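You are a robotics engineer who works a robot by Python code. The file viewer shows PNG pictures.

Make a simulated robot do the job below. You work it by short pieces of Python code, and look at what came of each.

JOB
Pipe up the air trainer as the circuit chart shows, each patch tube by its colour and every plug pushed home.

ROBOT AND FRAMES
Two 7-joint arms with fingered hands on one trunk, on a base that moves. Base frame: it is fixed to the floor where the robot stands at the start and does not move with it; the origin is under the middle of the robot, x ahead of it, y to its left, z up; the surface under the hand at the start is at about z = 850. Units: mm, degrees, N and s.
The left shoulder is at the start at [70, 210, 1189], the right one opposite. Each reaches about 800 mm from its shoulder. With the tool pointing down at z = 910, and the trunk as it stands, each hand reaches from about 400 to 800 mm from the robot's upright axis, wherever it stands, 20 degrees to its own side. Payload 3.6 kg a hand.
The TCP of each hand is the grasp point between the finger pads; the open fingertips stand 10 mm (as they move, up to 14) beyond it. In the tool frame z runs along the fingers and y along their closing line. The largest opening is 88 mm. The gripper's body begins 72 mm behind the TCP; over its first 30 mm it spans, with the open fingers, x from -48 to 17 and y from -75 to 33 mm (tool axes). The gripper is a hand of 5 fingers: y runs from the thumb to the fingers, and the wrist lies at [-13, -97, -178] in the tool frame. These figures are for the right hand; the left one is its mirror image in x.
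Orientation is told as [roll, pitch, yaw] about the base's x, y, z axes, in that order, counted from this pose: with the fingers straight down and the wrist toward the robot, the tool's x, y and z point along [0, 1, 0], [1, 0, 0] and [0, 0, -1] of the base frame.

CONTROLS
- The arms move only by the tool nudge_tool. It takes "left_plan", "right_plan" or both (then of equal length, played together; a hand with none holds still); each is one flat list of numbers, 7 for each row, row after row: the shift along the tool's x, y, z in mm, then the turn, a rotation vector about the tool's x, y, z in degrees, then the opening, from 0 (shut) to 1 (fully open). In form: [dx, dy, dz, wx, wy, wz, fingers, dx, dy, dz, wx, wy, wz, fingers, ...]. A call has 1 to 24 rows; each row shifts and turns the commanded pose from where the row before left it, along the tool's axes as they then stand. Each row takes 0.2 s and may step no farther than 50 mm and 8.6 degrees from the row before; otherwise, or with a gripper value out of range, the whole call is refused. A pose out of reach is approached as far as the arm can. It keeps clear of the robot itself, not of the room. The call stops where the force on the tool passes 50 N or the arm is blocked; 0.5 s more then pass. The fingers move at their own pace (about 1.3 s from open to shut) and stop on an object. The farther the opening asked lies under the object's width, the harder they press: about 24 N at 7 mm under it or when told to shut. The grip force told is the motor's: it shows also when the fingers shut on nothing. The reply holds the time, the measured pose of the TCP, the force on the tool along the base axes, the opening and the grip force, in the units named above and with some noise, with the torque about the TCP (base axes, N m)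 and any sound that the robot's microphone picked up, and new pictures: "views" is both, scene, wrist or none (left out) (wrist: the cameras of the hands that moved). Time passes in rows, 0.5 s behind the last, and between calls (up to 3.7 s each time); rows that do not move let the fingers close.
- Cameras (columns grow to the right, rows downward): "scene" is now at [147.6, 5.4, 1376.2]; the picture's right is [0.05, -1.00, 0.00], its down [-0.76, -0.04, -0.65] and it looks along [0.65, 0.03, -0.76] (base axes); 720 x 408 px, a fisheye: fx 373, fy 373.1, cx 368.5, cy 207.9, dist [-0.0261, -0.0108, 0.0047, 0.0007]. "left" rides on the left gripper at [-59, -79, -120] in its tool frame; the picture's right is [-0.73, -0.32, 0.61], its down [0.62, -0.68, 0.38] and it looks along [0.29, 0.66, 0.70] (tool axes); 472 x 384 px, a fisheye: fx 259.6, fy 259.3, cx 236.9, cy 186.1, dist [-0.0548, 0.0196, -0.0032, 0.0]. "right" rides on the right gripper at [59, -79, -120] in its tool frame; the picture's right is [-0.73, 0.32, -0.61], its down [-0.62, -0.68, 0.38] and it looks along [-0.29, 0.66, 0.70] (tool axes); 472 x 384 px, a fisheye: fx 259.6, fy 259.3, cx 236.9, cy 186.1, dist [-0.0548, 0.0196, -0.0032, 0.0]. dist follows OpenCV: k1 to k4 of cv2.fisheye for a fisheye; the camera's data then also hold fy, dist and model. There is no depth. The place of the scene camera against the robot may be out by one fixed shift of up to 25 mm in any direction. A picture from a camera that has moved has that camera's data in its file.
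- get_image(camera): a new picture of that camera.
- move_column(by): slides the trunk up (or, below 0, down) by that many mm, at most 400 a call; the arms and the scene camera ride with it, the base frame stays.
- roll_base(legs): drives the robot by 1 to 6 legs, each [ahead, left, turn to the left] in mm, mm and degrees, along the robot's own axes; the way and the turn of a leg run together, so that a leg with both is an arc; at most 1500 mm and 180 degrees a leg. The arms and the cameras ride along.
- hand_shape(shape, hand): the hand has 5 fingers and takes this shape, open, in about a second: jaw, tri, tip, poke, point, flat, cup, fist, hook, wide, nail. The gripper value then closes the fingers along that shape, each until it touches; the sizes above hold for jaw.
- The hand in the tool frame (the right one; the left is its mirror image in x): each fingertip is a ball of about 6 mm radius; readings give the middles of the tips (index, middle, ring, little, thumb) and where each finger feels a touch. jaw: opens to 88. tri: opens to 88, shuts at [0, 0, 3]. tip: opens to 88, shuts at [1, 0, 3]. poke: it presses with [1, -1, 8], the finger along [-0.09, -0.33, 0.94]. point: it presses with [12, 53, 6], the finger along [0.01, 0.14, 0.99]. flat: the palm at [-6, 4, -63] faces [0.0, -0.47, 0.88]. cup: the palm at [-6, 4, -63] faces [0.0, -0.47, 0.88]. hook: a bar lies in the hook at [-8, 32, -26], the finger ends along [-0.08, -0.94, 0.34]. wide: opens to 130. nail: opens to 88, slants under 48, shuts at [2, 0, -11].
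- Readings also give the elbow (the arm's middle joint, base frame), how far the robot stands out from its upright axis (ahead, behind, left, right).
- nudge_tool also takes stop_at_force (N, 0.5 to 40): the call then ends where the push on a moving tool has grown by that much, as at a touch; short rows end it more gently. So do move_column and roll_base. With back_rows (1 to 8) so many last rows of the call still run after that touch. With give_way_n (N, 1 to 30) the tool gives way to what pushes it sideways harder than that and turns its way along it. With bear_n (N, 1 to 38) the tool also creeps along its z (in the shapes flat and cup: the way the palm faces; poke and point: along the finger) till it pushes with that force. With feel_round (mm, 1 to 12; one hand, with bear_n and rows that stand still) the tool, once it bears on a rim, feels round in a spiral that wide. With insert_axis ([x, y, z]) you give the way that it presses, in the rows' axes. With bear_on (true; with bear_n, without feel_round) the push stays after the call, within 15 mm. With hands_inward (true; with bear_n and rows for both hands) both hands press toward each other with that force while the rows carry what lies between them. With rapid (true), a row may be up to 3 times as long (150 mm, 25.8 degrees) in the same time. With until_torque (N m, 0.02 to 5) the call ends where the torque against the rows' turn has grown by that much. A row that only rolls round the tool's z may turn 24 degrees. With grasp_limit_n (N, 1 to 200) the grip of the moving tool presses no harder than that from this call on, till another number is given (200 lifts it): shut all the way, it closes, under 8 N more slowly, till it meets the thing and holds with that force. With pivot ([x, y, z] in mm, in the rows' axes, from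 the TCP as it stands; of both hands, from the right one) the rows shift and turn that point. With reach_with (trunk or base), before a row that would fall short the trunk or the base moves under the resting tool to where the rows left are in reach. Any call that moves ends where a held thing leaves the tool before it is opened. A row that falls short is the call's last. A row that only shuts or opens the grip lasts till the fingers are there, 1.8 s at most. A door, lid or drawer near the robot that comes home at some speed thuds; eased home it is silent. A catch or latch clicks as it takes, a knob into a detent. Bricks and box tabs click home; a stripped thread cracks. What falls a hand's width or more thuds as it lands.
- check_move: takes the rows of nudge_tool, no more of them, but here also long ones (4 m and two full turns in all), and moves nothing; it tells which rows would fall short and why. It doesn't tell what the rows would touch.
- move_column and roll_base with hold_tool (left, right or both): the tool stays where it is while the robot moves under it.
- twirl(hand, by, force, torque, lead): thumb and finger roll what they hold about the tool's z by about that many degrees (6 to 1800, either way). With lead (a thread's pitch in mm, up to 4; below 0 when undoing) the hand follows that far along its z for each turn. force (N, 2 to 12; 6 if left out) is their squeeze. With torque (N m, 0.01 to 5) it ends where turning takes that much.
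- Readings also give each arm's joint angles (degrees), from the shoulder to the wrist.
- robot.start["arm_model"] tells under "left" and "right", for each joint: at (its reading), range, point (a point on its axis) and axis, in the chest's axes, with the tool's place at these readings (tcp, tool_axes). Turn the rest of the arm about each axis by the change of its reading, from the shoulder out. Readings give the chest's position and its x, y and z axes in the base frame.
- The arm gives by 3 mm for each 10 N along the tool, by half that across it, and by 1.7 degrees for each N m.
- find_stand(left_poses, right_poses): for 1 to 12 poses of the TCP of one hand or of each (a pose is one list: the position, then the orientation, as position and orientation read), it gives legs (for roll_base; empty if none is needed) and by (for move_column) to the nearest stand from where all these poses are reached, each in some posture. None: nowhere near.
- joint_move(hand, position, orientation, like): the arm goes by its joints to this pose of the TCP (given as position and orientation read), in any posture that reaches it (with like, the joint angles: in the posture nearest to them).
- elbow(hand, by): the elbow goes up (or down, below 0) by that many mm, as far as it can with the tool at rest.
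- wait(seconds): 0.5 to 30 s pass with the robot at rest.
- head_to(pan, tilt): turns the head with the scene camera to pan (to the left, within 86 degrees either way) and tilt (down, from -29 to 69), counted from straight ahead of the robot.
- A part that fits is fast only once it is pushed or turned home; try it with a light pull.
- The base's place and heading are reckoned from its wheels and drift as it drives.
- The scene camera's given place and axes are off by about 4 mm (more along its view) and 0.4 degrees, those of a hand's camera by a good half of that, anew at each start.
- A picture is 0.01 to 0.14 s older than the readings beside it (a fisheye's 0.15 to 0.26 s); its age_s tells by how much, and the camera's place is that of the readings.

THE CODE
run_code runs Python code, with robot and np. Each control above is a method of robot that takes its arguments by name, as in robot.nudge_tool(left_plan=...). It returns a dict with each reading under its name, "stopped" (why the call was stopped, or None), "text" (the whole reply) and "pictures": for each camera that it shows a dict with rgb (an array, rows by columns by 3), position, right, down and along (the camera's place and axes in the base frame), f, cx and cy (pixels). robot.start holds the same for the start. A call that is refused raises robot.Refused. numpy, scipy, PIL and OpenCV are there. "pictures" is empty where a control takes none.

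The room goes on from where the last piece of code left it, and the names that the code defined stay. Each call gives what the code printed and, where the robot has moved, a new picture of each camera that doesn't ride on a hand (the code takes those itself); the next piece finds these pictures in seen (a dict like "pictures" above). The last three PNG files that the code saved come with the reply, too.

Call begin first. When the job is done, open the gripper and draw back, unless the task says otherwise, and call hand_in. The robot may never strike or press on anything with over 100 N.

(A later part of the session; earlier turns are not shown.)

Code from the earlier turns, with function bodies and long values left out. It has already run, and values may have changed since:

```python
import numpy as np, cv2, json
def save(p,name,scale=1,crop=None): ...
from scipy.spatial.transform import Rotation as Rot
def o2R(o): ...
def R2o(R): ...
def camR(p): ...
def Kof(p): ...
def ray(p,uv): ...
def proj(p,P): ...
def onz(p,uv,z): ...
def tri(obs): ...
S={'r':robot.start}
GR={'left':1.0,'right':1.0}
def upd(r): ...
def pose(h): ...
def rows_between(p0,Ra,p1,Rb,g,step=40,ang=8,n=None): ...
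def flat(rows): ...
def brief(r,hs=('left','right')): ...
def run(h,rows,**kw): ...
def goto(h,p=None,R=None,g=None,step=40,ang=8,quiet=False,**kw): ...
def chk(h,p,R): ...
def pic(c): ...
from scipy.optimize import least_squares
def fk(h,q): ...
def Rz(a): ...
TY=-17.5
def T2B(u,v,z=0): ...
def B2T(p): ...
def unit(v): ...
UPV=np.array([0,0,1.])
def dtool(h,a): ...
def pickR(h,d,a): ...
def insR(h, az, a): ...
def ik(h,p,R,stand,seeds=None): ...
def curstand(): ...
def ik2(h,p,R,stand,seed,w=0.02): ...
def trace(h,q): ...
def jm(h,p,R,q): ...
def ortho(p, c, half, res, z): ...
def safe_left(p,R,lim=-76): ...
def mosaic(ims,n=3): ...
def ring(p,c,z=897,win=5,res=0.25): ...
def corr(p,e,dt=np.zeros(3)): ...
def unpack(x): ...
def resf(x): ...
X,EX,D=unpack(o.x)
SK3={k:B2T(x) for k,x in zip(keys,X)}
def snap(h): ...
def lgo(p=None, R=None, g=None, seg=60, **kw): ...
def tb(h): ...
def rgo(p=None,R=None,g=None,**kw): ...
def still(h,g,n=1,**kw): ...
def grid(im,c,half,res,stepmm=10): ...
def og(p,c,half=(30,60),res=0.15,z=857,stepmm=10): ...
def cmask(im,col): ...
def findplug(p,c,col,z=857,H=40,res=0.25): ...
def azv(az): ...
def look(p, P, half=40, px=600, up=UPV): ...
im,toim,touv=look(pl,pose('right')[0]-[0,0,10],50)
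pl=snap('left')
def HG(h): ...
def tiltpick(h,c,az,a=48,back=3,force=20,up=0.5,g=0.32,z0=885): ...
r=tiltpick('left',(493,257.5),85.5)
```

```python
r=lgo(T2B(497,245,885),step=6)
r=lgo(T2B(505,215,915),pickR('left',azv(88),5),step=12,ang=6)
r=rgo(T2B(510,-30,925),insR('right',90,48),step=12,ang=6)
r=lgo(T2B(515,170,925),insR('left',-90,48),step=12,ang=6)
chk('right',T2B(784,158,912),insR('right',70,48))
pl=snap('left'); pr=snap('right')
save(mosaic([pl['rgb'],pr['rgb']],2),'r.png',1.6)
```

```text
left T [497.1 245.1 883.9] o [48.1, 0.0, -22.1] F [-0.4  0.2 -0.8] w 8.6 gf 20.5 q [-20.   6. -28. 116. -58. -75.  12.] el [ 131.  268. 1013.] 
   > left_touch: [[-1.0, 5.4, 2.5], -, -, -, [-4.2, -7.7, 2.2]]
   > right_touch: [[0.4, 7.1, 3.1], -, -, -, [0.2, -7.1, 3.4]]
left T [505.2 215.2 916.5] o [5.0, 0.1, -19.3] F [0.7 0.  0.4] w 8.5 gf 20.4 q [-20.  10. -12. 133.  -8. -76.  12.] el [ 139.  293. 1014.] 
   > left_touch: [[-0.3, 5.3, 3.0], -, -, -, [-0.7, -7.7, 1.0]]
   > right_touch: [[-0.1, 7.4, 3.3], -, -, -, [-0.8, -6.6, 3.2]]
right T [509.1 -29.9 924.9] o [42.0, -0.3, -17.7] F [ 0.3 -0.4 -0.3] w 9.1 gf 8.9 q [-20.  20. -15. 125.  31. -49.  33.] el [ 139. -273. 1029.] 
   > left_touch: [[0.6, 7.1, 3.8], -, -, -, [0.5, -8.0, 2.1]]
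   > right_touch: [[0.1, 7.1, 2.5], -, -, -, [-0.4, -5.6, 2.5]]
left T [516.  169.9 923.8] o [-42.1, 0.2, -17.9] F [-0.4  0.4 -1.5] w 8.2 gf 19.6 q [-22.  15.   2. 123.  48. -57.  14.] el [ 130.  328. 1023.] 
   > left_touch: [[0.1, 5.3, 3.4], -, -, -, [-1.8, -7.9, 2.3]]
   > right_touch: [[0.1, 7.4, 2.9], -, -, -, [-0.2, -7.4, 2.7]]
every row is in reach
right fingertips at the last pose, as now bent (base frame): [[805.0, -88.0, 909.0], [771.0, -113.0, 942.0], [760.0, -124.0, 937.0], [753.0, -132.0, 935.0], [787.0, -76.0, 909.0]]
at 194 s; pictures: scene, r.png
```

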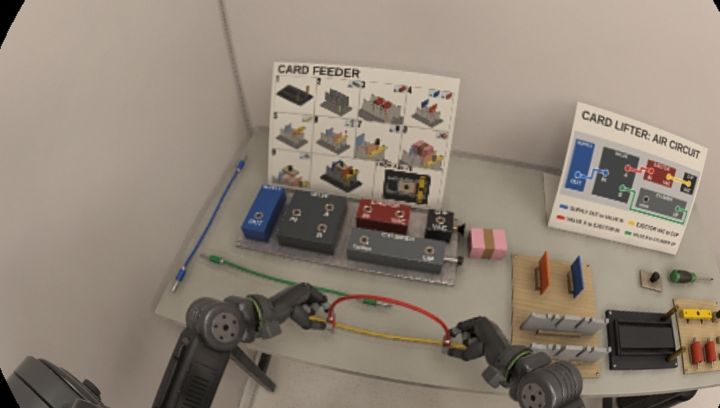

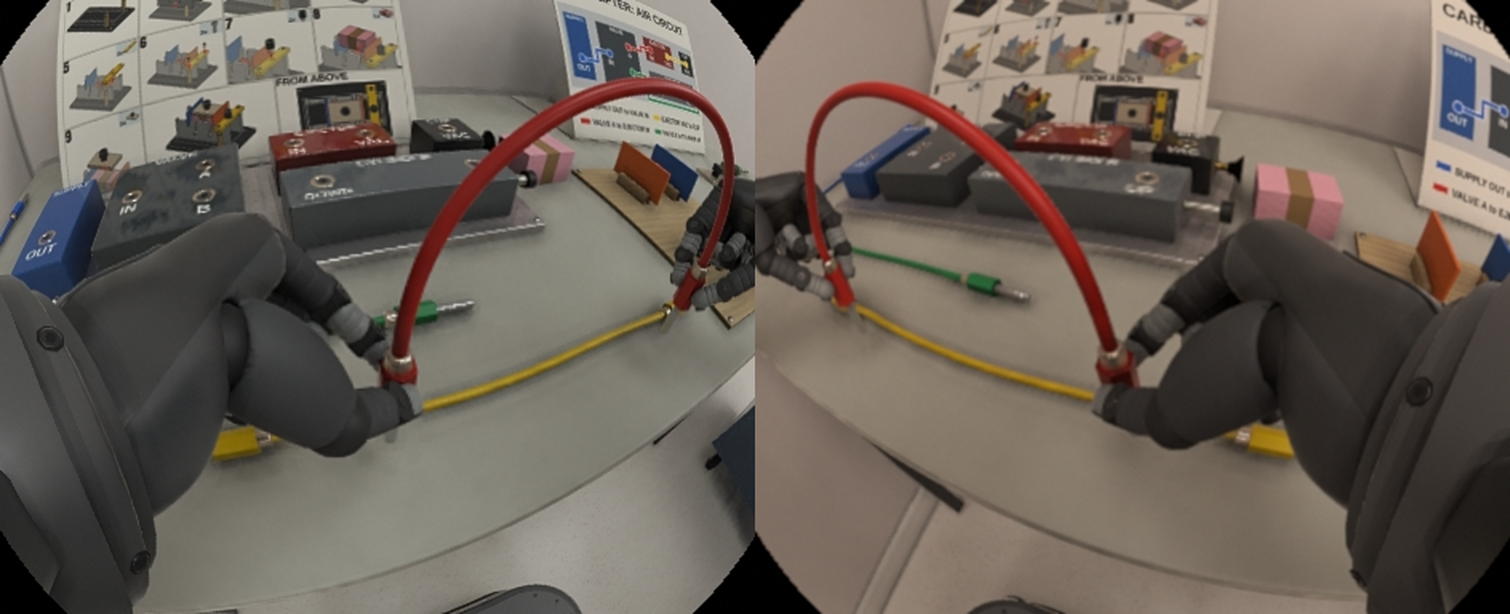

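```python
def both(pL,RL,pR,RR,step=15,ang=6,seg=70,**kw):
    a0,A0=pose('left'); b0,B0=pose('right')
    pL=a0 if pL is None else np.array(pL,float); pR=b0 if pR is None else np.array(pR,float)
    RL=A0 if RL is None else RL; RR=B0 if RR is None else RR
    ra=Rot.from_matrix(A0.T@RL).as_rotvec(); rb=Rot.from_matrix(B0.T@RR).as_rotvec()
    m=max(1,int(np.ceil(max(np.linalg.norm(pL-a0)/seg,np.degrees(np.linalg.norm(ra))/25,np.linalg.norm(pR-b0)/200))))
    for i in range(1,m+1):
        f=i/m; a,A=pose('left'); b,B=pose('right')
        ta,TA=a0+(pL-a0)*f,A0@Rot.from_rotvec(ra*f).as_matrix(); tb_,TB=b0+(pR-b0)*f,B0@Rot.from_rotvec(rb*f).as_matrix()
        n=min(24,max(len(rows_between(a,A,ta,TA,0,step,ang)),len(rows_between(b,B,tb_,TB,0,step,ang))))
        r=upd(robot.nudge_tool(left_plan=flat(rows_between(a,A,ta,TA,GR['left'],n=n)),right_plan=flat(rows_between(b,B,tb_,TB,GR['right'],n=n)),**kw))
        if r['stopped']: break
        if B2T(r['left_elbow'])[1]>440: r=upd(robot.elbow(hand='left',by=-50)); print('  elbow lowered',B2T(r['left_elbow']))
    tb1('left'); tb('right'); return r
def tb1(h):
    r=S['r']; print(h,'T',B2T(r[h+'_position']),'o',r[h+'_orientation'],'F',B2T(r[h+'_contact_force']),'w',r[h+'_grip_width'],'gf',r[h+'_finger_force'],'q',np.round(r[h+'_joint angles']),'el',np.round(B2T(r[h+'_elbow'])))
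def snap2():
    r=upd(robot.wait(seconds=0.5)); o={}
    for h in ('left','right'):
        p=pic(h); p['tcp'],p['Rt']=pose(h); p['hand']=h; o[h]=corr(p,EX[h])
    for h in o: o[h]['poses']={k:pose(k) for k in o}
    return o['left'],o['right']
r=both(T2B(580,220,970),insR('left',-85,48),T2B(580,70,970),insR('right',85,48))
r=both(T2B(740,250,965),insR('left',-75,48),T2B(750,140,965),insR('right',75,48))
pl,pr=snap2()
save(mosaic([pl['rgb'],pr['rgb']],2),'r.png',1.6)
def tipguess(h,ps): return ps[h][0]+ps[h][1]@(np.array([0,-1,2.8])+dtool(h,48)*18)
save(mosaic([look(pl,tipguess('right',pl['poses']),45)[0],look(pr,tipguess('left',pl['poses']),45)[0]],2),'z.png')
```

```text
left T [581.1 221.  972.4] o [-42.0, -0.1, -12.7] F [ 0.1 -0.2 -1.2] w 8.2 gf 20.0 q [-11.  19.   7. 120.  50. -64.  22.] el [ 189.  349. 1021.]
right T [580.1  70.  969.5] o [42.2, -0.1, -22.4] F [ 0.4 -0.2 -0.2] w 8.6 gf 8.9 q [  2.  12. -34. 118.  10. -59.  58.] el [ 245. -221. 1007.] 
   > left_touch: [[-0.6, 5.9, 2.3], -, -, -, [-1.1, -7.6, 1.7]]
   > right_touch: [[-0.5, 7.0, 2.2], -, -, -, [-0.8, -7.3, 2.7]]
left T [740.6 248.9 965. ] o [-41.9, 0.1, -2.6] F [-0.2 -0.4 -0.5] w 8.3 gf 19.7 q [ 16.  16.   2.  90.  42. -60.  24.] el [ 324.  330. 1033.]
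right T [752.3 139.9 963.3] o [41.8, 0.3, -32.7] F [-0.   0.1 -0.8] w 8.3 gf 8.8 q [ 33.  -1. -44.  75.   5. -49.  78.] el [ 400. -151. 1065.] 
   > left_touch: [[-0.3, 7.0, 2.6], -, -, -, [0.2, -8.2, 2.4]]
   > right_touch: [[1.6, 5.9, 3.3], -, -, -, [0.9, -7.0, 3.5]]
at 203 s; pictures: scene, r.png, z.png
```

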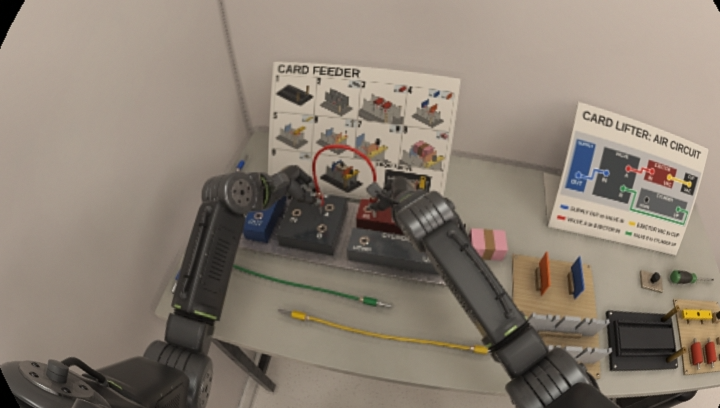

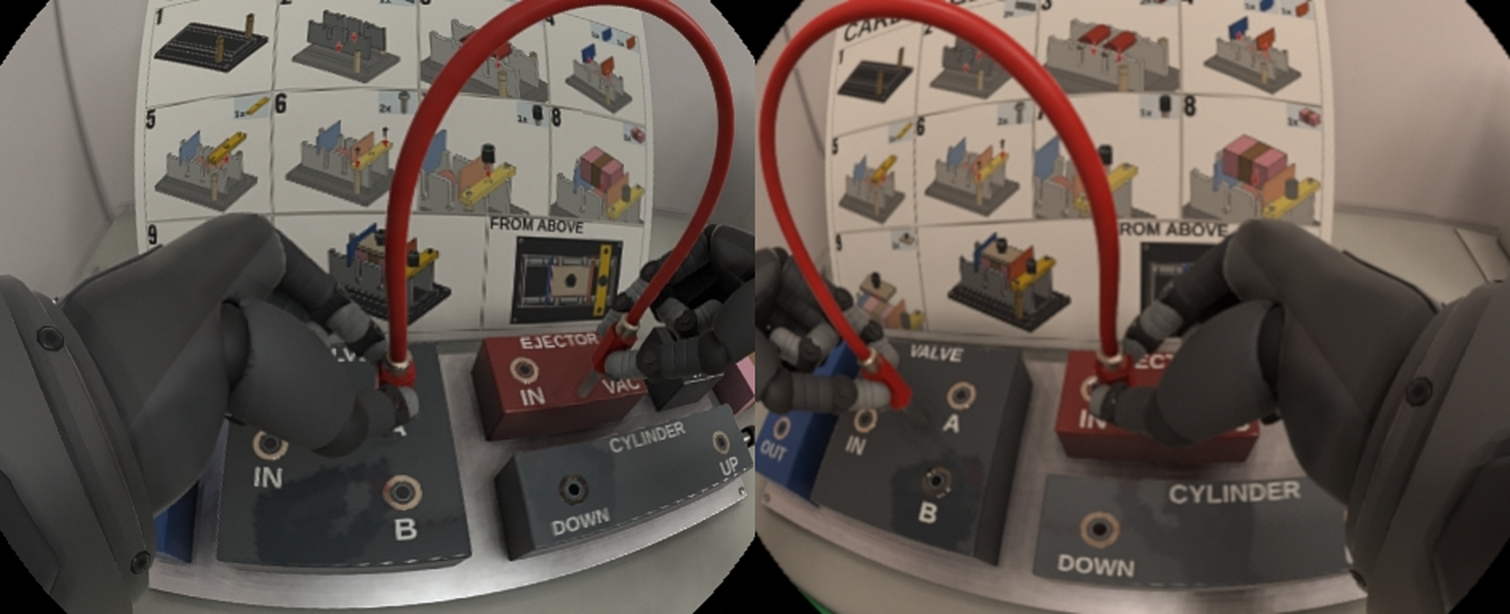

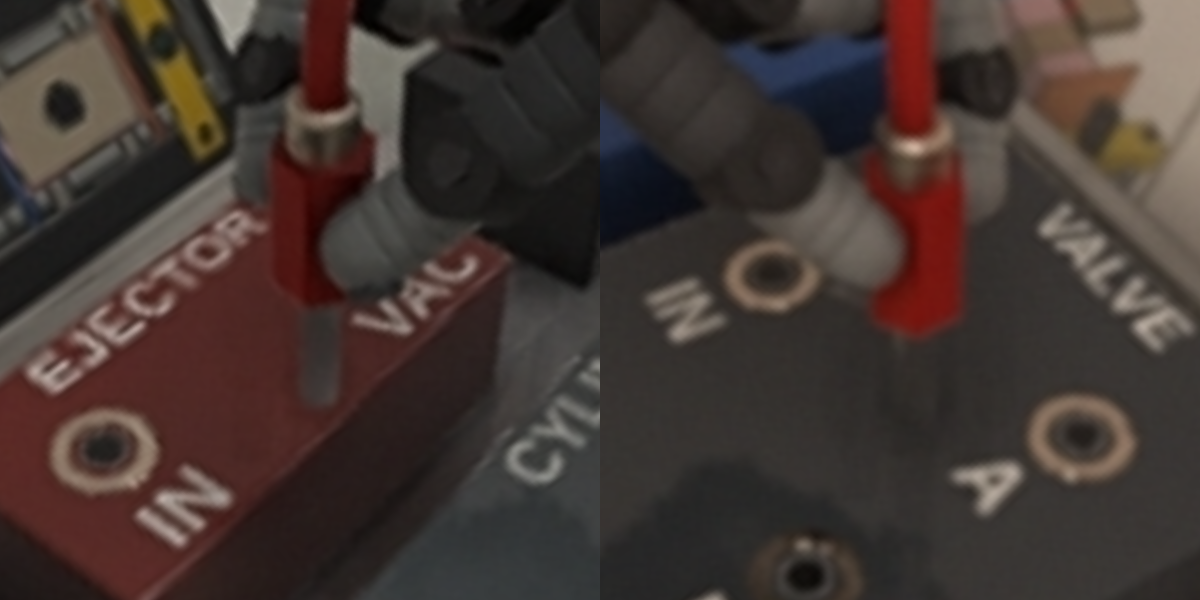

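```python
BL,BRAD,PINL=26.2,8.05,29.6
def plugframe(h,x,a=48):
    d0=dtool(h,a); y=np.array([0,1.,0]); B=np.array([np.cross(y,d0),y,d0]).T
    B=B@Rot.from_rotvec(np.radians([x[3],x[4],0])).as_matrix()@Rot.from_rotvec(np.radians([0,0,x[5]])).as_matrix()
    return np.array(x[:3]),B
ang6=np.radians(np.arange(6)*60.)
HEX=np.array([[BRAD*np.cos(t),BRAD*np.sin(t),z] for z in (-BL/2,BL/2) for t in ang6])
def colscore(im,col):
    f=im.astype(np.float32)+6; R,G,B=f[...,0],f[...,1],f[...,2]
    if col=='red': return np.log(R/(0.5*(G+B)))-0.62
    if col=='yellow': return np.log(0.5*(R+G)/B)-0.72
    if col=='green': return np.log(G/R)-0.30
    if col=='blue': return np.log(B/R)-0.35
def sdist(poly,pts):
    e=np.roll(poly,-1,0)-poly; n=np.c_[e[:,1],-e[:,0]]; n/=np.linalg.norm(n,axis=1)[:,None]
    if ((poly.mean(0)-poly[0])@n[0])>0: n=-n
    return ((pts[:,None,:]-poly[None])*n[None]).sum(-1).max(1)
def fitplug(h,views,col,x0=None,a=48,name='z.png',show=True,tipobs=()):
    if x0 is None: x0=np.r_[np.array([0,-1,2.8])+dtool(h,a)*2,0,0,0]
    x0=np.array(x0,float); W=[]; half=36; px=480; sc=2*half/px
    for p in views:
        t,R=p['poses'][h]; c,B=plugframe(h,x0,a)
        im,toim,touv=look(p,t+R@(c+B[:,2]*9),half,px)
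        m=(cv2.GaussianBlur(colscore(im,col),(0,0),1.5)>0).astype(np.uint8)
        cs,_=cv2.findContours(m,cv2.RETR_LIST,cv2.CHAIN_APPROX_NONE)
        pts=np.vstack([k[:,0,:] for k in cs if len(k)>40]).astype(float)[::3]
        W.append([p,t,R,im,toim,pts,touv])
    def poly(w,x,i):
        c,B=plugframe(h,x,a); P=np.array([w[4](w[1]+w[2]@(c+B@v)) for v in HEX])+x[6+3*i:8+3*i]/sc
        return P[cv2.convexHull(P.astype(np.float32),returnPoints=False)[:,0]]
    x=np.r_[x0[:6],np.zeros(3*len(W))]
    for scale,gate in [(1.5,5),(0.7,3),(0.35,2)]:
        sel=[w[5][np.abs(sdist(poly(w,x,i),w[5]))*sc<gate] for i,w in enumerate(W)]
        def res(x):
            o=[]
            for i,w in enumerate(W):
                if len(sel[i])==0: continue
                s=sdist(poly(w,x,i),sel[i])*sc-x[8+3*i]
                k=np.where(s>0,2*scale,scale); o.append(np.sign(s)*k*np.sqrt(np.log1p((s/k)**2))/0.5)
                own=w[0]['hand']==h
                o.append(x[6+3*i:8+3*i]/(0.25 if own else 1.0)); o.append([x[8+3*i]/0.12])
            c,B=plugframe(h,x,a); e=B.T@(np.array([0,-1,2.8])-c)
            o.append(e/[2.5,2,6]); o.append(x[3:6]/[15,15,12])
            for i,xy in tipobs:
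                w=W[i]; o.append((w[4](w[1]+w[2]@(c+B[:,2]*(BL/2+PINL-1.5)))+x[6+3*i:8+3*i]/sc-np.array(xy))*sc/0.25)
            return np.concatenate(o)
        o=least_squares(res,x,diff_step=None,x_scale=1.0,jac=lambda x:np.array([(res(x+0.03*e)-res(x-0.03*e))/0.06 for e in np.eye(len(x))]).T,max_nfev=25); x=o.x
    c,B=plugframe(h,x,a); tip=c+B[:,2]*(BL/2+PINL)
    ims=[]
    for i,w in enumerate(W):
        im=np.clip(w[3].astype(float)*1.5,0,255).astype(np.uint8); off=x[6+3*i:8+3*i]/sc
        f=lambda v:w[4](w[1]+w[2]@(c+B@np.array(v,float)))+off
        cv2.polylines(im,[np.round(poly(w,x,i)).astype(np.int32)],True,(0,255,255),1)
        for z,rad in [(BL/2+PINL-2,3.5),(-BL/2-8,5.5)]:
            for t in np.linspace(0,6.28,16,endpoint=False): cv2.circle(im,tuple(int(round(k)) for k in f([rad*np.cos(t),rad*np.sin(t),z])),1,(0,255,0),-1)
        ims.append(im)
    if show: save(mosaic(ims,min(3,len(ims))),name)
    print(h,'fit c',c,'tilt',x[3:6],'tip',tip,'pinch in plug',B.T@(np.array([0,-1,2.8])-c),'offs',np.round(x[6:],1))
    return dict(x=x[:6],tip=tip,d=B[:,2],c=c,B=B,a=a)
V1=(pl,pr)
FL=fitplug('left',V1,'red',name='zl.png')
```

```text
left fit c [-4.   1.9  4. ] tilt [  6.3  -7.3 -12.1] tip [20.2 -2.8 38.9] pinch in plug [ 4.5 -1.8  1.6] offs [-0.1 -0.3 -0.2 -2.7  3.5 -0.1]
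at 203 s; pictures: zl.png
```

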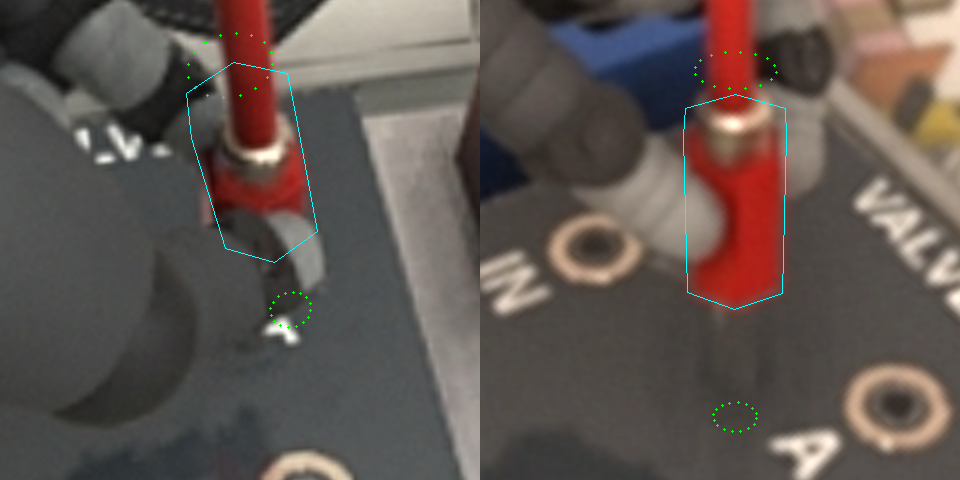

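```python
r=both(T2B(650,230,965),insR('left',-80,48),T2B(690,130,975),insR('right',80,48))
V2=snap2()
r=both(T2B(700,230,985),insR('left',-85,48),T2B(640,130,960),insR('right',85,48))
V3=snap2()
FR=fitplug('right',[V2[1],V2[0],V3[0]],'red',name='zr.png')
FL=fitplug('left',[V2[0],V2[1],V3[1]],'red',name='zl.png')
```

```text
left T [650.6 230.7 965.1] o [-42.1, 0.1, -7.8] F [-0.2  0.8 -0.3] w 7.8 gf 20.1 q [  1.  18.   4. 108.  46. -62.  25.] el [ 249.  343. 1020.]
right T [689.9 130.3 976. ] o [41.8, -0.2, -27.4] F [-0.1 -0.8 -0.8] w 9.7 gf 8.6 q [ 27.   6. -46.  93.   8. -55.  76.] el [ 372. -187. 1045.] 
   > left_touch: [[-1.9, 6.5, 3.0], -, -, -, [-1.0, -7.1, 2.0]]
   > right_touch: [[2.7, 4.9, 3.2], -, -, -, [2.5, -7.0, 3.3]]
left T [700.3 230.8 985.1] o [-41.8, -0.3, -12.5] F [ 0.3 -0.  -0.4] w 7.5 gf 19.6 q [ 13.  19.   1.  98.  50. -65.  20.] el [ 308.  349. 1032.]
right T [639.1 129.9 959.1] o [42.0, 0.0, -22.5] F [-0.1 -0.6  0.1] w 9.7 gf 9.5 q [ 21.  11. -49. 100.   8. -54.  75.] el [ 345. -210. 1032.] 
   > left_touch: [[-0.1, 6.0, 2.5], -, -, -, [1.6, -6.7, 1.4]]
   > right_touch: [[1.6, 6.1, 2.0], -, -, -, [1.9, -6.4, 2.6]]
right fit c [ 2.2 -0.5  1. ] tilt [-1.5 10.7 -8.5] tip [-20.    0.6  37.5] pinch in plug [-0.9 -0.7  2.6] offs [-0.  -0.   0.1 -1.3  1.4 -0.2  0.9 -2.2 -0.2]
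left fit c [-2.8  1.6  5.4] tilt [  5.4  -4.5 -16.2] tip [23.  -2.4 39.1] pinch in plug [ 4.4 -1.5 -0.1] offs [-0.1 -0.4 -0.2 -2.2  1.9  0.1 -2.1  3.7 -0.1]
at 209 s; pictures: scene, zr.png, zl.png
```

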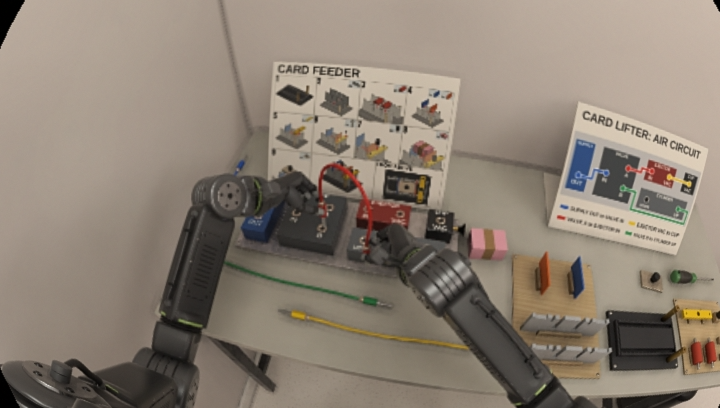

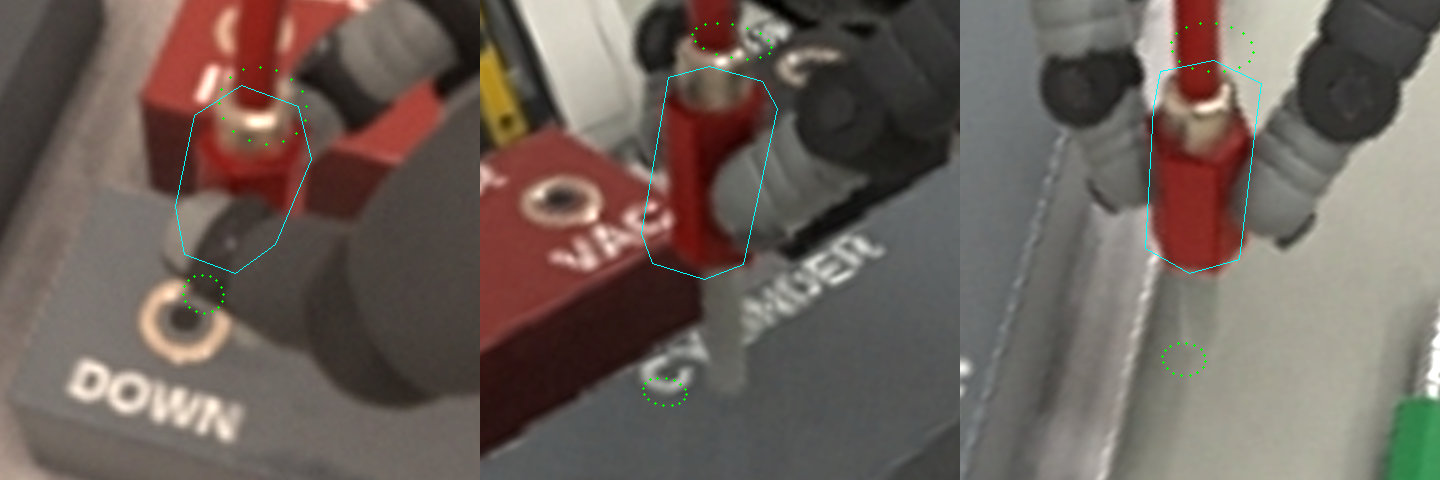

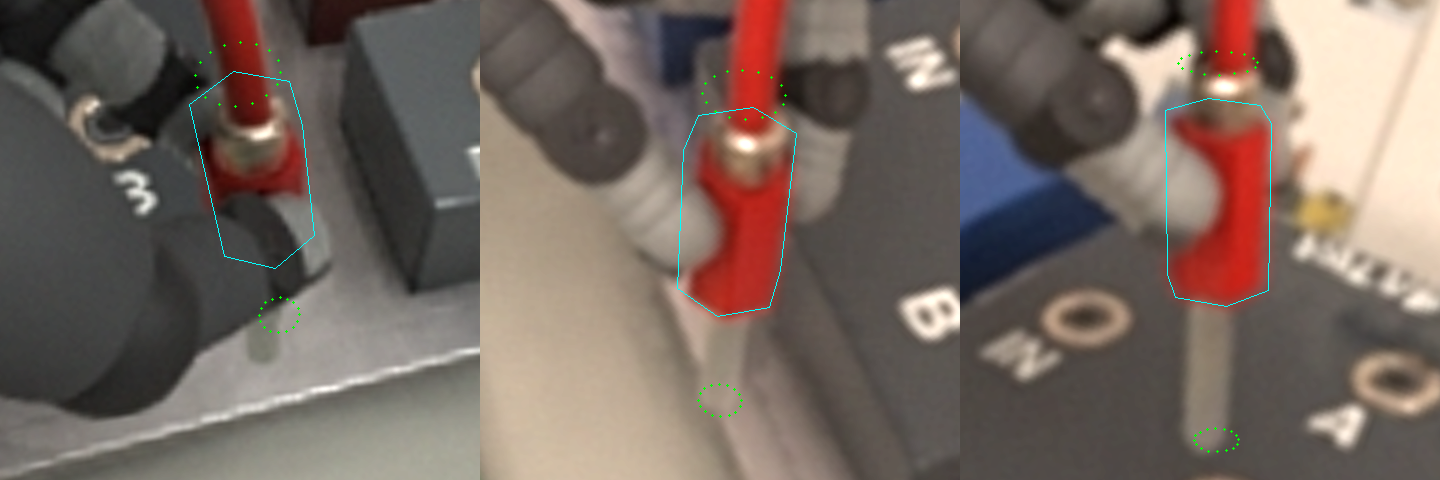

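```python
WV={}
def showplug(h,views,a=48,name=None,gain=1.5):
    W=[]; ims=[]
    for p in views:
        t,R=p['poses'][h]; c=np.array([0,-1,2.8])+dtool(h,a)*11
        im,toim,touv=look(p,t+R@c,36,480); W.append([p,t,R,im,toim,touv])
        im=np.clip(im.astype(float)*gain,0,255).astype(np.uint8)
        for k in range(0,480,40):
            cv2.putText(im,str(k),(k-10,10),0,0.33,(0,255,255),1); cv2.putText(im,str(k),(0,k+4),0,0.33,(0,255,255),1)
            for j in range(40,480,40): cv2.circle(im,(k,j),1,(0,255,255),-1)
        ims.append(im)
    WV[h]=(W,a)
    if name: save(mosaic(ims,min(3,len(ims))),name)
LEN=62.0
def fitclicks(h,cl,name=None,sig=1.0):
    W,a=WV[h]; sc=72/480; d0=dtool(h,a); yv=np.array([0,1.,0]); xv=np.cross(yv,d0)
    def un(x): return x[:3],unit(d0+x[3]*xv+x[4]*yv),x[5]
    def res(x):
        C,d,L=un(x); o=[[(L-LEN)/0.5],x[3:5]/0.4]
        for i,(w,k) in enumerate(zip(W,cl)):
            off=x[6+2*i:8+2*i]; o.append(off/(0.3 if w[0]['hand']==h else sig))
            for P,xy in zip((C,C+L*d),k):
                if xy is not None: o.append(((w[4](w[1]+w[2]@P)-np.array(xy))*sc+off)/0.4)
        return np.concatenate(o)
    o=least_squares(res,np.r_[np.array([0,-1,2.8])-18*d0,0,0,LEN,np.zeros(2*len(W))]); x=o.x; C,d,L=un(x)
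    cov=np.linalg.inv(o.jac.T@o.jac); e=np.array([0,-1,2.8])-C
    print(h,'collar',C,'tilt deg',np.degrees(np.arctan(x[3:5])),'+-',np.degrees(np.sqrt(np.diag(cov))[3:5]),'L %.1f'%L,'tip',C+d*(L+2),'pinch along %.1f off %.1f'%(e@d,np.linalg.norm(e-(e@d)*d)),'offs',x[6:],'chi2 %.1f'%(2*o.cost))
    if name:
        ims=[]; B=np.array([unit(np.cross(yv,d)),np.cross(d,unit(np.cross(yv,d))),d]).T
        for i,w in enumerate(W):
            im=np.clip(w[3].astype(float)*1.5,0,255).astype(np.uint8)
            for z,rad in [(0,5.5),(8,7.8),(34.3,7.8),(L,3.4)]:
                for t in np.linspace(0,6.28,16,endpoint=False):
                    q=w[4](w[1]+w[2]@(C+B@[rad*np.cos(t),rad*np.sin(t),z]))+x[6+2*i:8+2*i]/sc; cv2.circle(im,(int(round(q[0])),int(round(q[1]))),1,(0,255,0),-1)
            ims.append(im)
        save(mosaic(ims,min(3,len(ims))),name)
    return dict(C=C,d=d,tip=C+d*(L+2))
showplug('right',[V2[1],V2[0],V3[0]]); FR=fitclicks('right',[[(255,103),None],[(232,52),(248,383)],[(236,92),(240,345)]],'zr.png')
showplug('left',[V2[0],V2[1],V3[1]]); FL=fitclicks('left',[[(246,115),(263,349)],[(267,125),(240,400)],[(268,75),(247,437)]],'zl.png')
```

```text
right collar [ 12.8   0.8 -13.1] tilt deg [-1.2 -0.8] +- [0.5 0.5] L 62.3 tip [-31.2  -0.1  33.8] pinch along 20.4 off 2.2 offs [ 0.1 -0.  -0.5  0.3  0.6  0.8] chi2 8.1
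left collar [-11.9   1.7  -6.7] tilt deg [-0.7 -4.7] +- [0.4 0.4] L 62.1 tip [30.3 -3.6 41.3] pinch along 15.1 off 3.0 offs [-0.   0.1  0.3  0.7  0.3 -0.8] chi2 3.0
at 209 s; pictures: zr.png, zl.png
```

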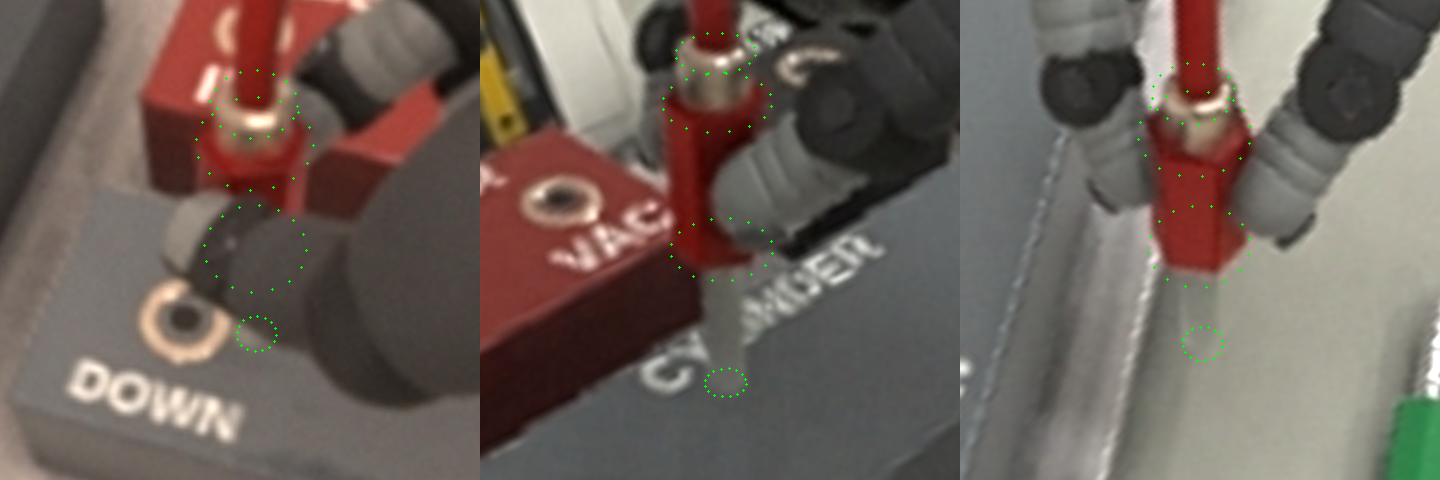

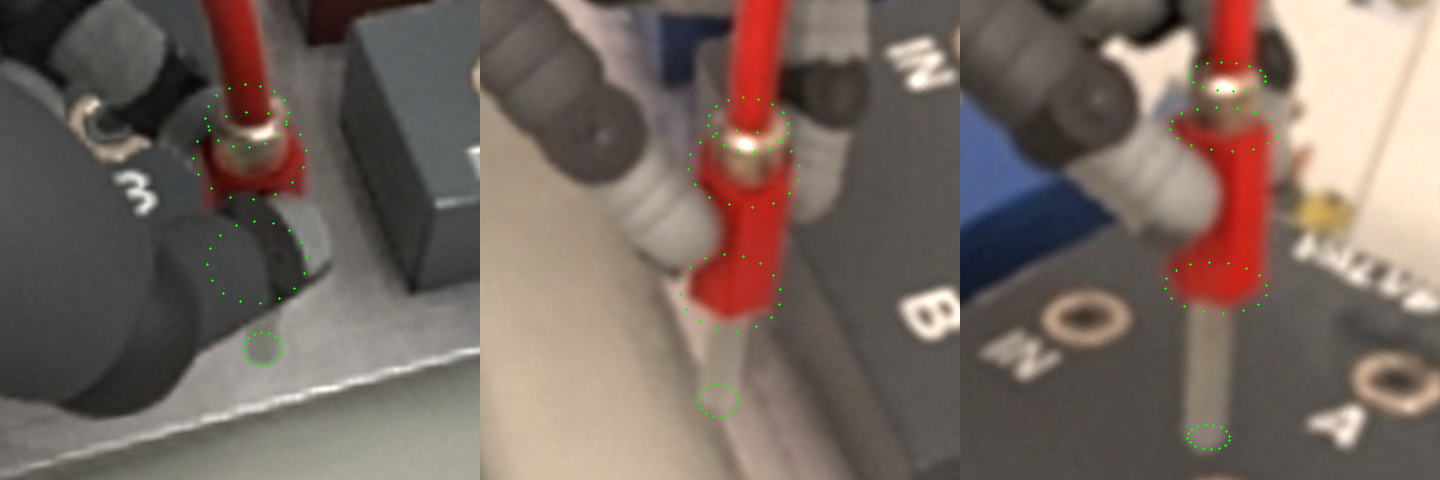

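```python
FIT={'left':FL,'right':FR}
def plugR(h,az,a=48):
    R=insR(h,az,a); d=R@FIT[h]['d']; ax=np.cross(d,-UPV); s=np.linalg.norm(ax)
    return Rot.from_rotvec(ax/max(s,1e-9)*np.arcsin(s)).as_matrix()@R
def hoverpose(h,sock,hgt,az,off=(0,0)):
    R=plugR(h,az); s=SK3[sock] if isinstance(sock,str) else np.array(sock,float)
    return T2B(s[0]+off[0],s[1]+off[1],s[2]+hgt)-R@FIT[h]['tip'],R
def tipT(h,ps=None):
    t,R=pose(h) if ps is None else ps; return B2T(t+R@FIT[h]['tip'])
def sockoffs(p,names=None,thr=0.75):
    o=[]
    for k in (names or SK3):
        c=SK3[k]; uv=proj(p,T2B(*c))
        if not(10<uv[0]<462 and 10<uv[1]<374): continue
        cc,sc,_=ring(p,c[:2],z=c[2],win=7)
        if sc>thr: o.append((k,np.round(np.array(cc)-c[:2],1),round(sc,2)))
    print(p['hand'],' '.join('%s%s%.2f'%x for x in o)); return o
r=both(*hoverpose('left','A',25,-75,(-15,15)),*hoverpose('right','EIN',25,72,(-15,-8)))
pl,pr=snap2(); sockoffs(pl); sockoffs(pr); print(tipT('left'),tipT('right'))
save(mosaic([pl['rgb'],pr['rgb']],2),'r.png',1.6)
```

```text
left T [754.3 256.7 975.7] o [-41.6, -4.5, -2.5] F [-0.3 -0.1 -0.1] w 7.5 gf 20.1 q [ 17.  16.   2.  89.  42. -56.  21.] el [ 330.  333. 1040.]
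right T [769.5 149.7 973.1] o [43.4, -0.7, -35.6] F [ 0.3 -0.4 -0.6] w 7.8 gf 9.4 q [ 38.  -2. -48.  70.   2. -47.  86.] el [ 419. -144. 1081.] 
   > left_touch: [[0.0, 6.3, 3.1], -, -, -, [1.5, -7.2, 2.6]]
   > right_touch: [[1.2, 7.0, 2.8], -, -, -, [1.0, -5.9, 3.3]]
left VIN[-0.5 -0.2]0.95 A[-0.2 -0.8]0.92 B[-0.5 -0.8]0.92 UP[-0.5 -1.5]0.87 EIN[ 0. -1.]0.95 EVAC[ 0.  -1.5]0.95 CUP[-0.2 -1.5]0.91
right OUT[0.5 0.5]0.93 VIN[ 0.5 -0.5]0.94 A[ 0.8 -1. ]0.92 DOWN[ 0.5 -1. ]0.89
[756.2 252.2 924.6] [770.1 150.2 927.1]
at 212 s; pictures: scene, r.png
```

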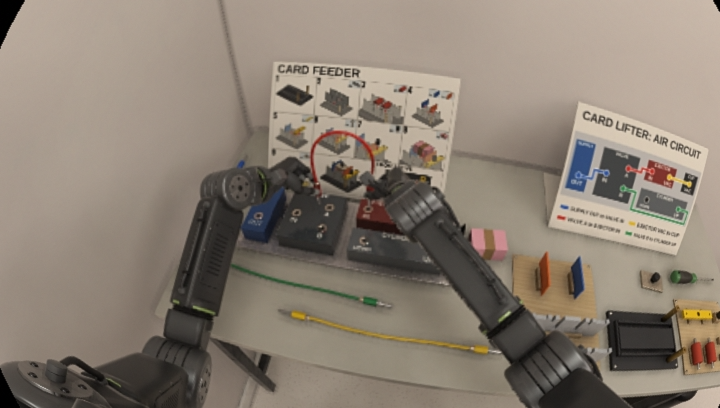

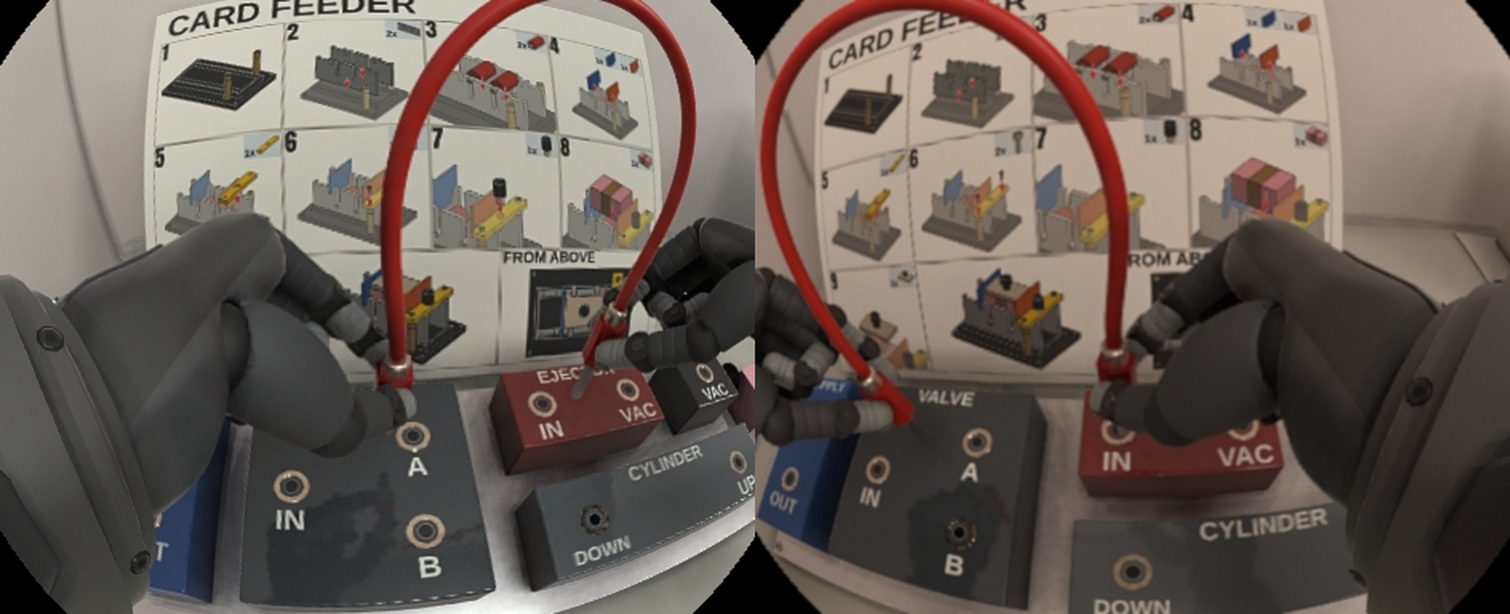

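```python
for k in SK3: SK3[k]=SK3[k]+np.array([0.2,-0.9,0])
def hover(h,sock,hgt,az,off=(0,0),tol=0.6,step=8):
    P,R=hoverpose(h,sock,hgt,az,off)
    r=goto(h,P,R,quiet=True,step=step,ang=5,stop_at_force=6) if hgt<8 else goto(h,P,R,quiet=True,step=step,ang=5)
    tgt=B2T(P+R@FIT[h]['tip'])
    for i in range(3):
        r=upd(robot.wait(seconds=0.5)); e=tgt-tipT(h)
        if np.linalg.norm(e[:2])<tol and abs(e[2])<1.5: break
        r=run(h,[list(pose(h)[1].T@T2B(*(0.8*e)))+[0,0,0,GR[h]]])
    tb1(h); print('tip',tipT(h),'target',tgt); return r
def checkview(h,sock,views,name='z.png',half=30):
    ims=[]
    for p in views:
        s=T2B(*SK3[sock]); im,toim,touv=look(p,s+[0,0,14],half,600); im=np.clip(im*1.5,0,255).astype(np.uint8)
        if h:
            t,R=p['poses'][h]; F=FIT[h]; d=R@F['d']; e1=unit(np.cross(d,[1,0,0])); e2=np.cross(d,e1)
            for z,rad in [(0,5.5),(34.3,7.8),(62,3.4)]:
                for a in np.linspace(0,6.28,12,endpoint=False):
                    q=toim(t+R@F['C']+d*z+rad*(np.cos(a)*e1+np.sin(a)*e2)); cv2.circle(im,(int(round(q[0])),int(round(q[1]))),1,(0,255,0),-1)
        for a in np.linspace(0,6.28,12,endpoint=False):
            q=toim(s+9*np.array([np.cos(a),np.sin(a),0])); cv2.circle(im,(int(round(q[0])),int(round(q[1]))),1,(0,255,255),-1)
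        ims.append(im)
    save(mosaic(ims,len(ims)),name)
r=hover('right','EIN',10,72); r=hover('right','EIN',3,72)
pl,pr=snap2(); sockoffs(pl); sockoffs(pr)
checkview('right','EIN',[pl,pr])
```

```text
right T [783.2 156.6 955.8] o [43.3, -0.8, -34.9] F [ 0.   0.9 -0.9] w 7.7 gf 9.0 q [ 44.  -1. -56.  62.   5. -41.  93.] el [ 435. -145. 1100.]
tip [783.8 156.8 909.8] target [783.8 157.3 909.9]
right T [782.9 156.9 949.3] o [43.2, -0.7, -35.4] F [-0.3  0.9  0. ] w 7.3 gf 8.6 q [ 44.  -1. -57.  60.   4. -40.  96.] el [ 439. -144. 1100.]
tip [783.4 157.1 903.3] target [783.8 157.3 902.9]
left VIN[-0.8  0.5]0.96 A[-0.5 -0.3]0.76 B[-0.8  0. ]0.92 UP[-0.8 -0.5]0.87 EIN[-0.2  0. ]0.78 EVAC[-0.2 -0.5]0.96 CUP[-0.5 -0.7]0.92
right VIN[1.2 0. ]0.95 A[ 1.  -0.3]0.93
at 220 s; pictures: scene, z.png
```

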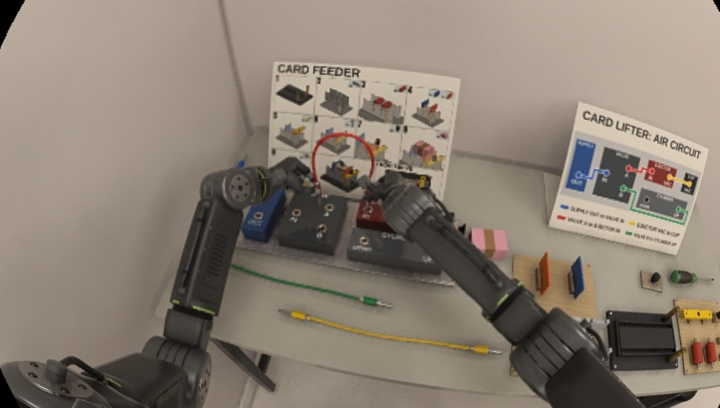

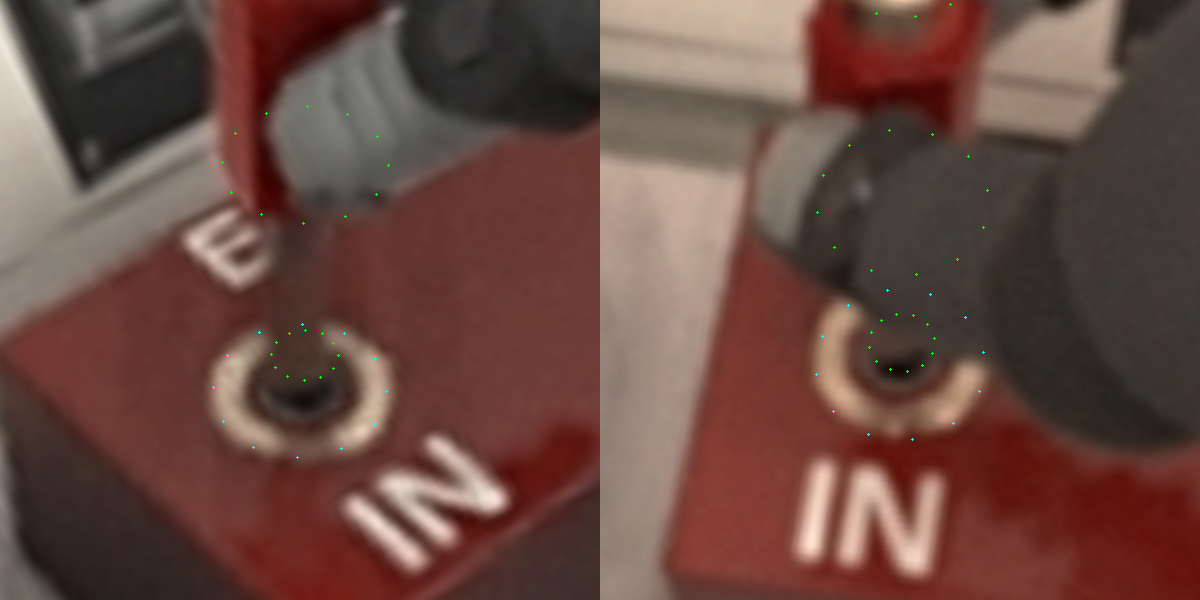

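```python
def down(h,dz,f,row=1.5,lat=(0,0),**kw):
    n=max(1,int(np.ceil(abs(dz)/row))); d=pose(h)[1].T@T2B(lat[0],lat[1],-dz)/n
    r=run(h,[list(d)+[0,0,0,GR[h]]]*n,stop_at_force=f,**kw)
    print('tip',tipT(h),'F',B2T(r[h+'_contact_force']),'T',np.round(B2T(r[h+'_ft_torque']),2).tolist(),'w',r[h+'_grip_width'],'gf',r[h+'_finger_force'],(r['stopped'] or '')[:40],[l for l in r['text'].split('\n') if l.startswith(h+'_touch') or 'sound' in l or 'click' in l or 'hear' in l])
    return r
for i in range(5):
    r=down('right',5,6)
    if r['stopped']: break
pl,pr=snap2(); checkview('right','EIN',[pl,pr])
```

```text
tip [783.9 157.9 898.5] F [ 0.3 -0.1 -0.5] T [-0.01, 0.02, -0.02] w 7.3 gf 9.0  ['right_touch: [[1.6, 7.1, 3.7], -, -, -, [1.0, -5.9, 2.9]]']
tip [784.6 156.5 893. ] F [ 0.2 -0.3 -0.6] T [0.02, -0.03, 0.02] w 7.3 gf 9.1  ['right_touch: [[1.6, 7.7, 2.6], -, -, -, [0.9, -6.7, 3.6]]']
tip [784.1 157.1 889.5] F [ 0.5 -0.6  2.6] T [0.02, -0.04, 0.04] w 7.8 gf 16.1  ['right_touch: [[1.5, 6.3, 3.5], -, -, -, [0.7, -7.2, 2.0]]']
tip [784.6 156.5 884.8] F [0.2 1.3 4.5] T [0.01, -0.01, 0.02] w 7.1 gf 19.8  ['right_touch: [[1.3, 6.0, 2.9], -, -, -, [1.6, -6.0, 3.0]]']
tip [785.  157.6 879.9] F [-0.3  0.3  6.3] T [0.01, -0.04, -0.03] w 7.3 gf 19.9  ['right_touch: [[1.0, 7.3, 2.7], -, -, -, [2.4, -6.1, 1.8]]']
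at 227 s; pictures: scene, z.png
```

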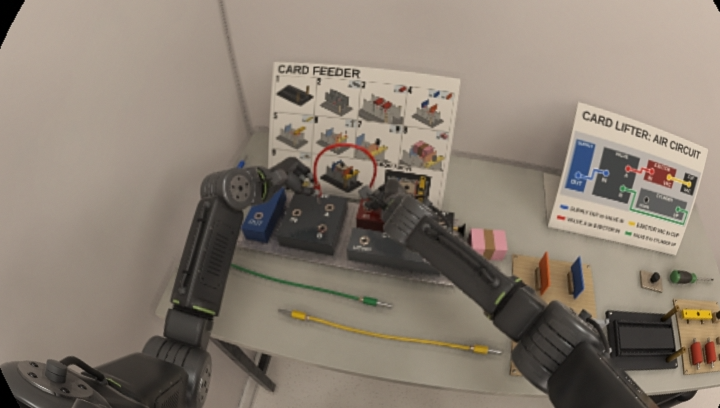

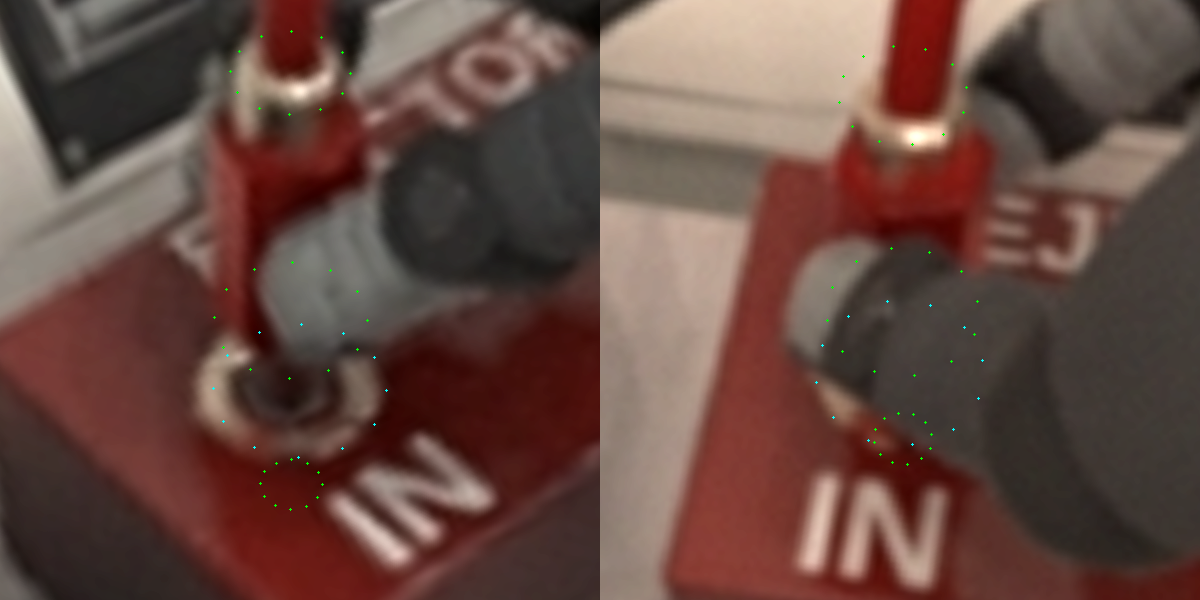

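```python
for i in range(6):
    r=down('right',2.5,7,row=1.25)
    if r['stopped'] or r['right_contact_force'][2]>16: break
print(r['text'])
pl,pr=snap2(); checkview('right','EIN',[pl,pr])
```

```text
tip [783.7 157.2 879.6] F [0.7 0.  9.8] T [0.05, -0.05, 0.01] w 7.9 gf 20.4  ['right_touch: [[1.1, 6.8, 3.1], -, -, -, [0.9, -5.4, 2.2]]']
tip [784.6 156.8 879.5] F [ 1.5 -0.3 12.4] T [0.04, -0.01, 0.0] w 7.6 gf 19.7  ['right_touch: [[0.7, 5.7, 2.5], -, -, -, [0.8, -7.4, 2.1]]']
tip [783.3 156.5 874.2] F [-0.3 -0.2 10. ] T [0.04, -0.01, -0.02] w 7.3 gf 20.6  ['right_touch: [[0.9, 6.0, 2.8], -, -, -, [1.4, -7.4, 2.6]]']
tip [784.5 155.7 873. ] F [0.3 0.2 9.7] T [0.05, -0.02, 0.0] w 7.3 gf 19.6  ['right_touch: [[1.4, 6.1, 1.9], -, -, -, [1.1, -6.3, 2.2]]']
tip [783.2 156.8 868.9] F [ 1.  -1.2  9.4] T [0.02, -0.04, -0.01] w 7.5 gf 19.8  ['right_touch: [[1.0, 6.6, 3.0], -, -, -, [1.1, -7.1, 3.5]]', 'heard: snap']
tip [784.3 156.9 868.4] F [-0.  -0.9 13. ] T [0.04, 0.01, 0.0] w 7.2 gf 20.2  ['right_touch: [[1.3, 6.1, 3.1], -, -, -, [0.6, -6.6, 3.8]]']
time: 231.7
left_position: [796.7, 18.9, 976.2]
left_orientation: [-41.6, -4.6, -2.6]
left_contact_force: [-0.4, 0.2, -0.3]
left_ft_torque: [-0.01, -0.01, 0.0]
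left_grip_width: 7.4
left_finger_force: 20.2
left_shape: tip
left_fingertips: [[-1.5, 8.5, 3.8], [6.9, -1.7, -48.7], [20.3, -3.8, -54.7], [30.9, -4.2, -59.1], [0.2, -10.8, 2.0]]
left_touch: [[-1.2, 4.7, 2.7], -, -, -, [-0.9, -7.7, 2.4]]
left_joint angles: [17.4, 16.2, 1.7, 88.8, 42.4, -55.9, 21.2]
left_elbow: [414.6, 216.6, 1041.6]
right_position: [794.3, -86.2, 914.4]
right_orientation: [43.4, -1.1, -35.8]
right_contact_force: [-0.3, -0.8, 13.0]
right_ft_torque: [0.04, 0.0, 0.0]
right_grip_width: 7.2
right_finger_force: 20.2
right_shape: tip
right_fingertips: [[0.6, 9.4, 2.9], [-6.3, -3.1, -48.8], [-21.3, -3.3, -54.4], [-31.3, -5.0, -59.9], [0.8, -10.3, 1.9]]
right_touch: [[1.3, 6.1, 3.1], -, -, -, [0.6, -6.6, 3.8]]
right_joint angles: [49.0, -1.2, -71.6, 51.1, 3.8, -32.7, 110.8]
right_elbow: [388.8, -271.9, 1116.0]
right joints allow a turn about the tool's z of: [50.0, -60.0]
trunk travel left (down, up): [-845.0, 95.0]
robot x, y, heading: [147.5, -13.4, -17.5]
stands out: [666.0, 267.0, 371.0, 269.0]
chest position: [149.6, -9.2, 1309.6]
chest axes: [[0.9539, -0.3, -0.0009], [0.3, 0.9539, -0.0007], [0.0011, 0.0004, 1.0]]
head pan, tilt: [12.1, 49.9]
at 232 s; pictures: scene, z.png
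```

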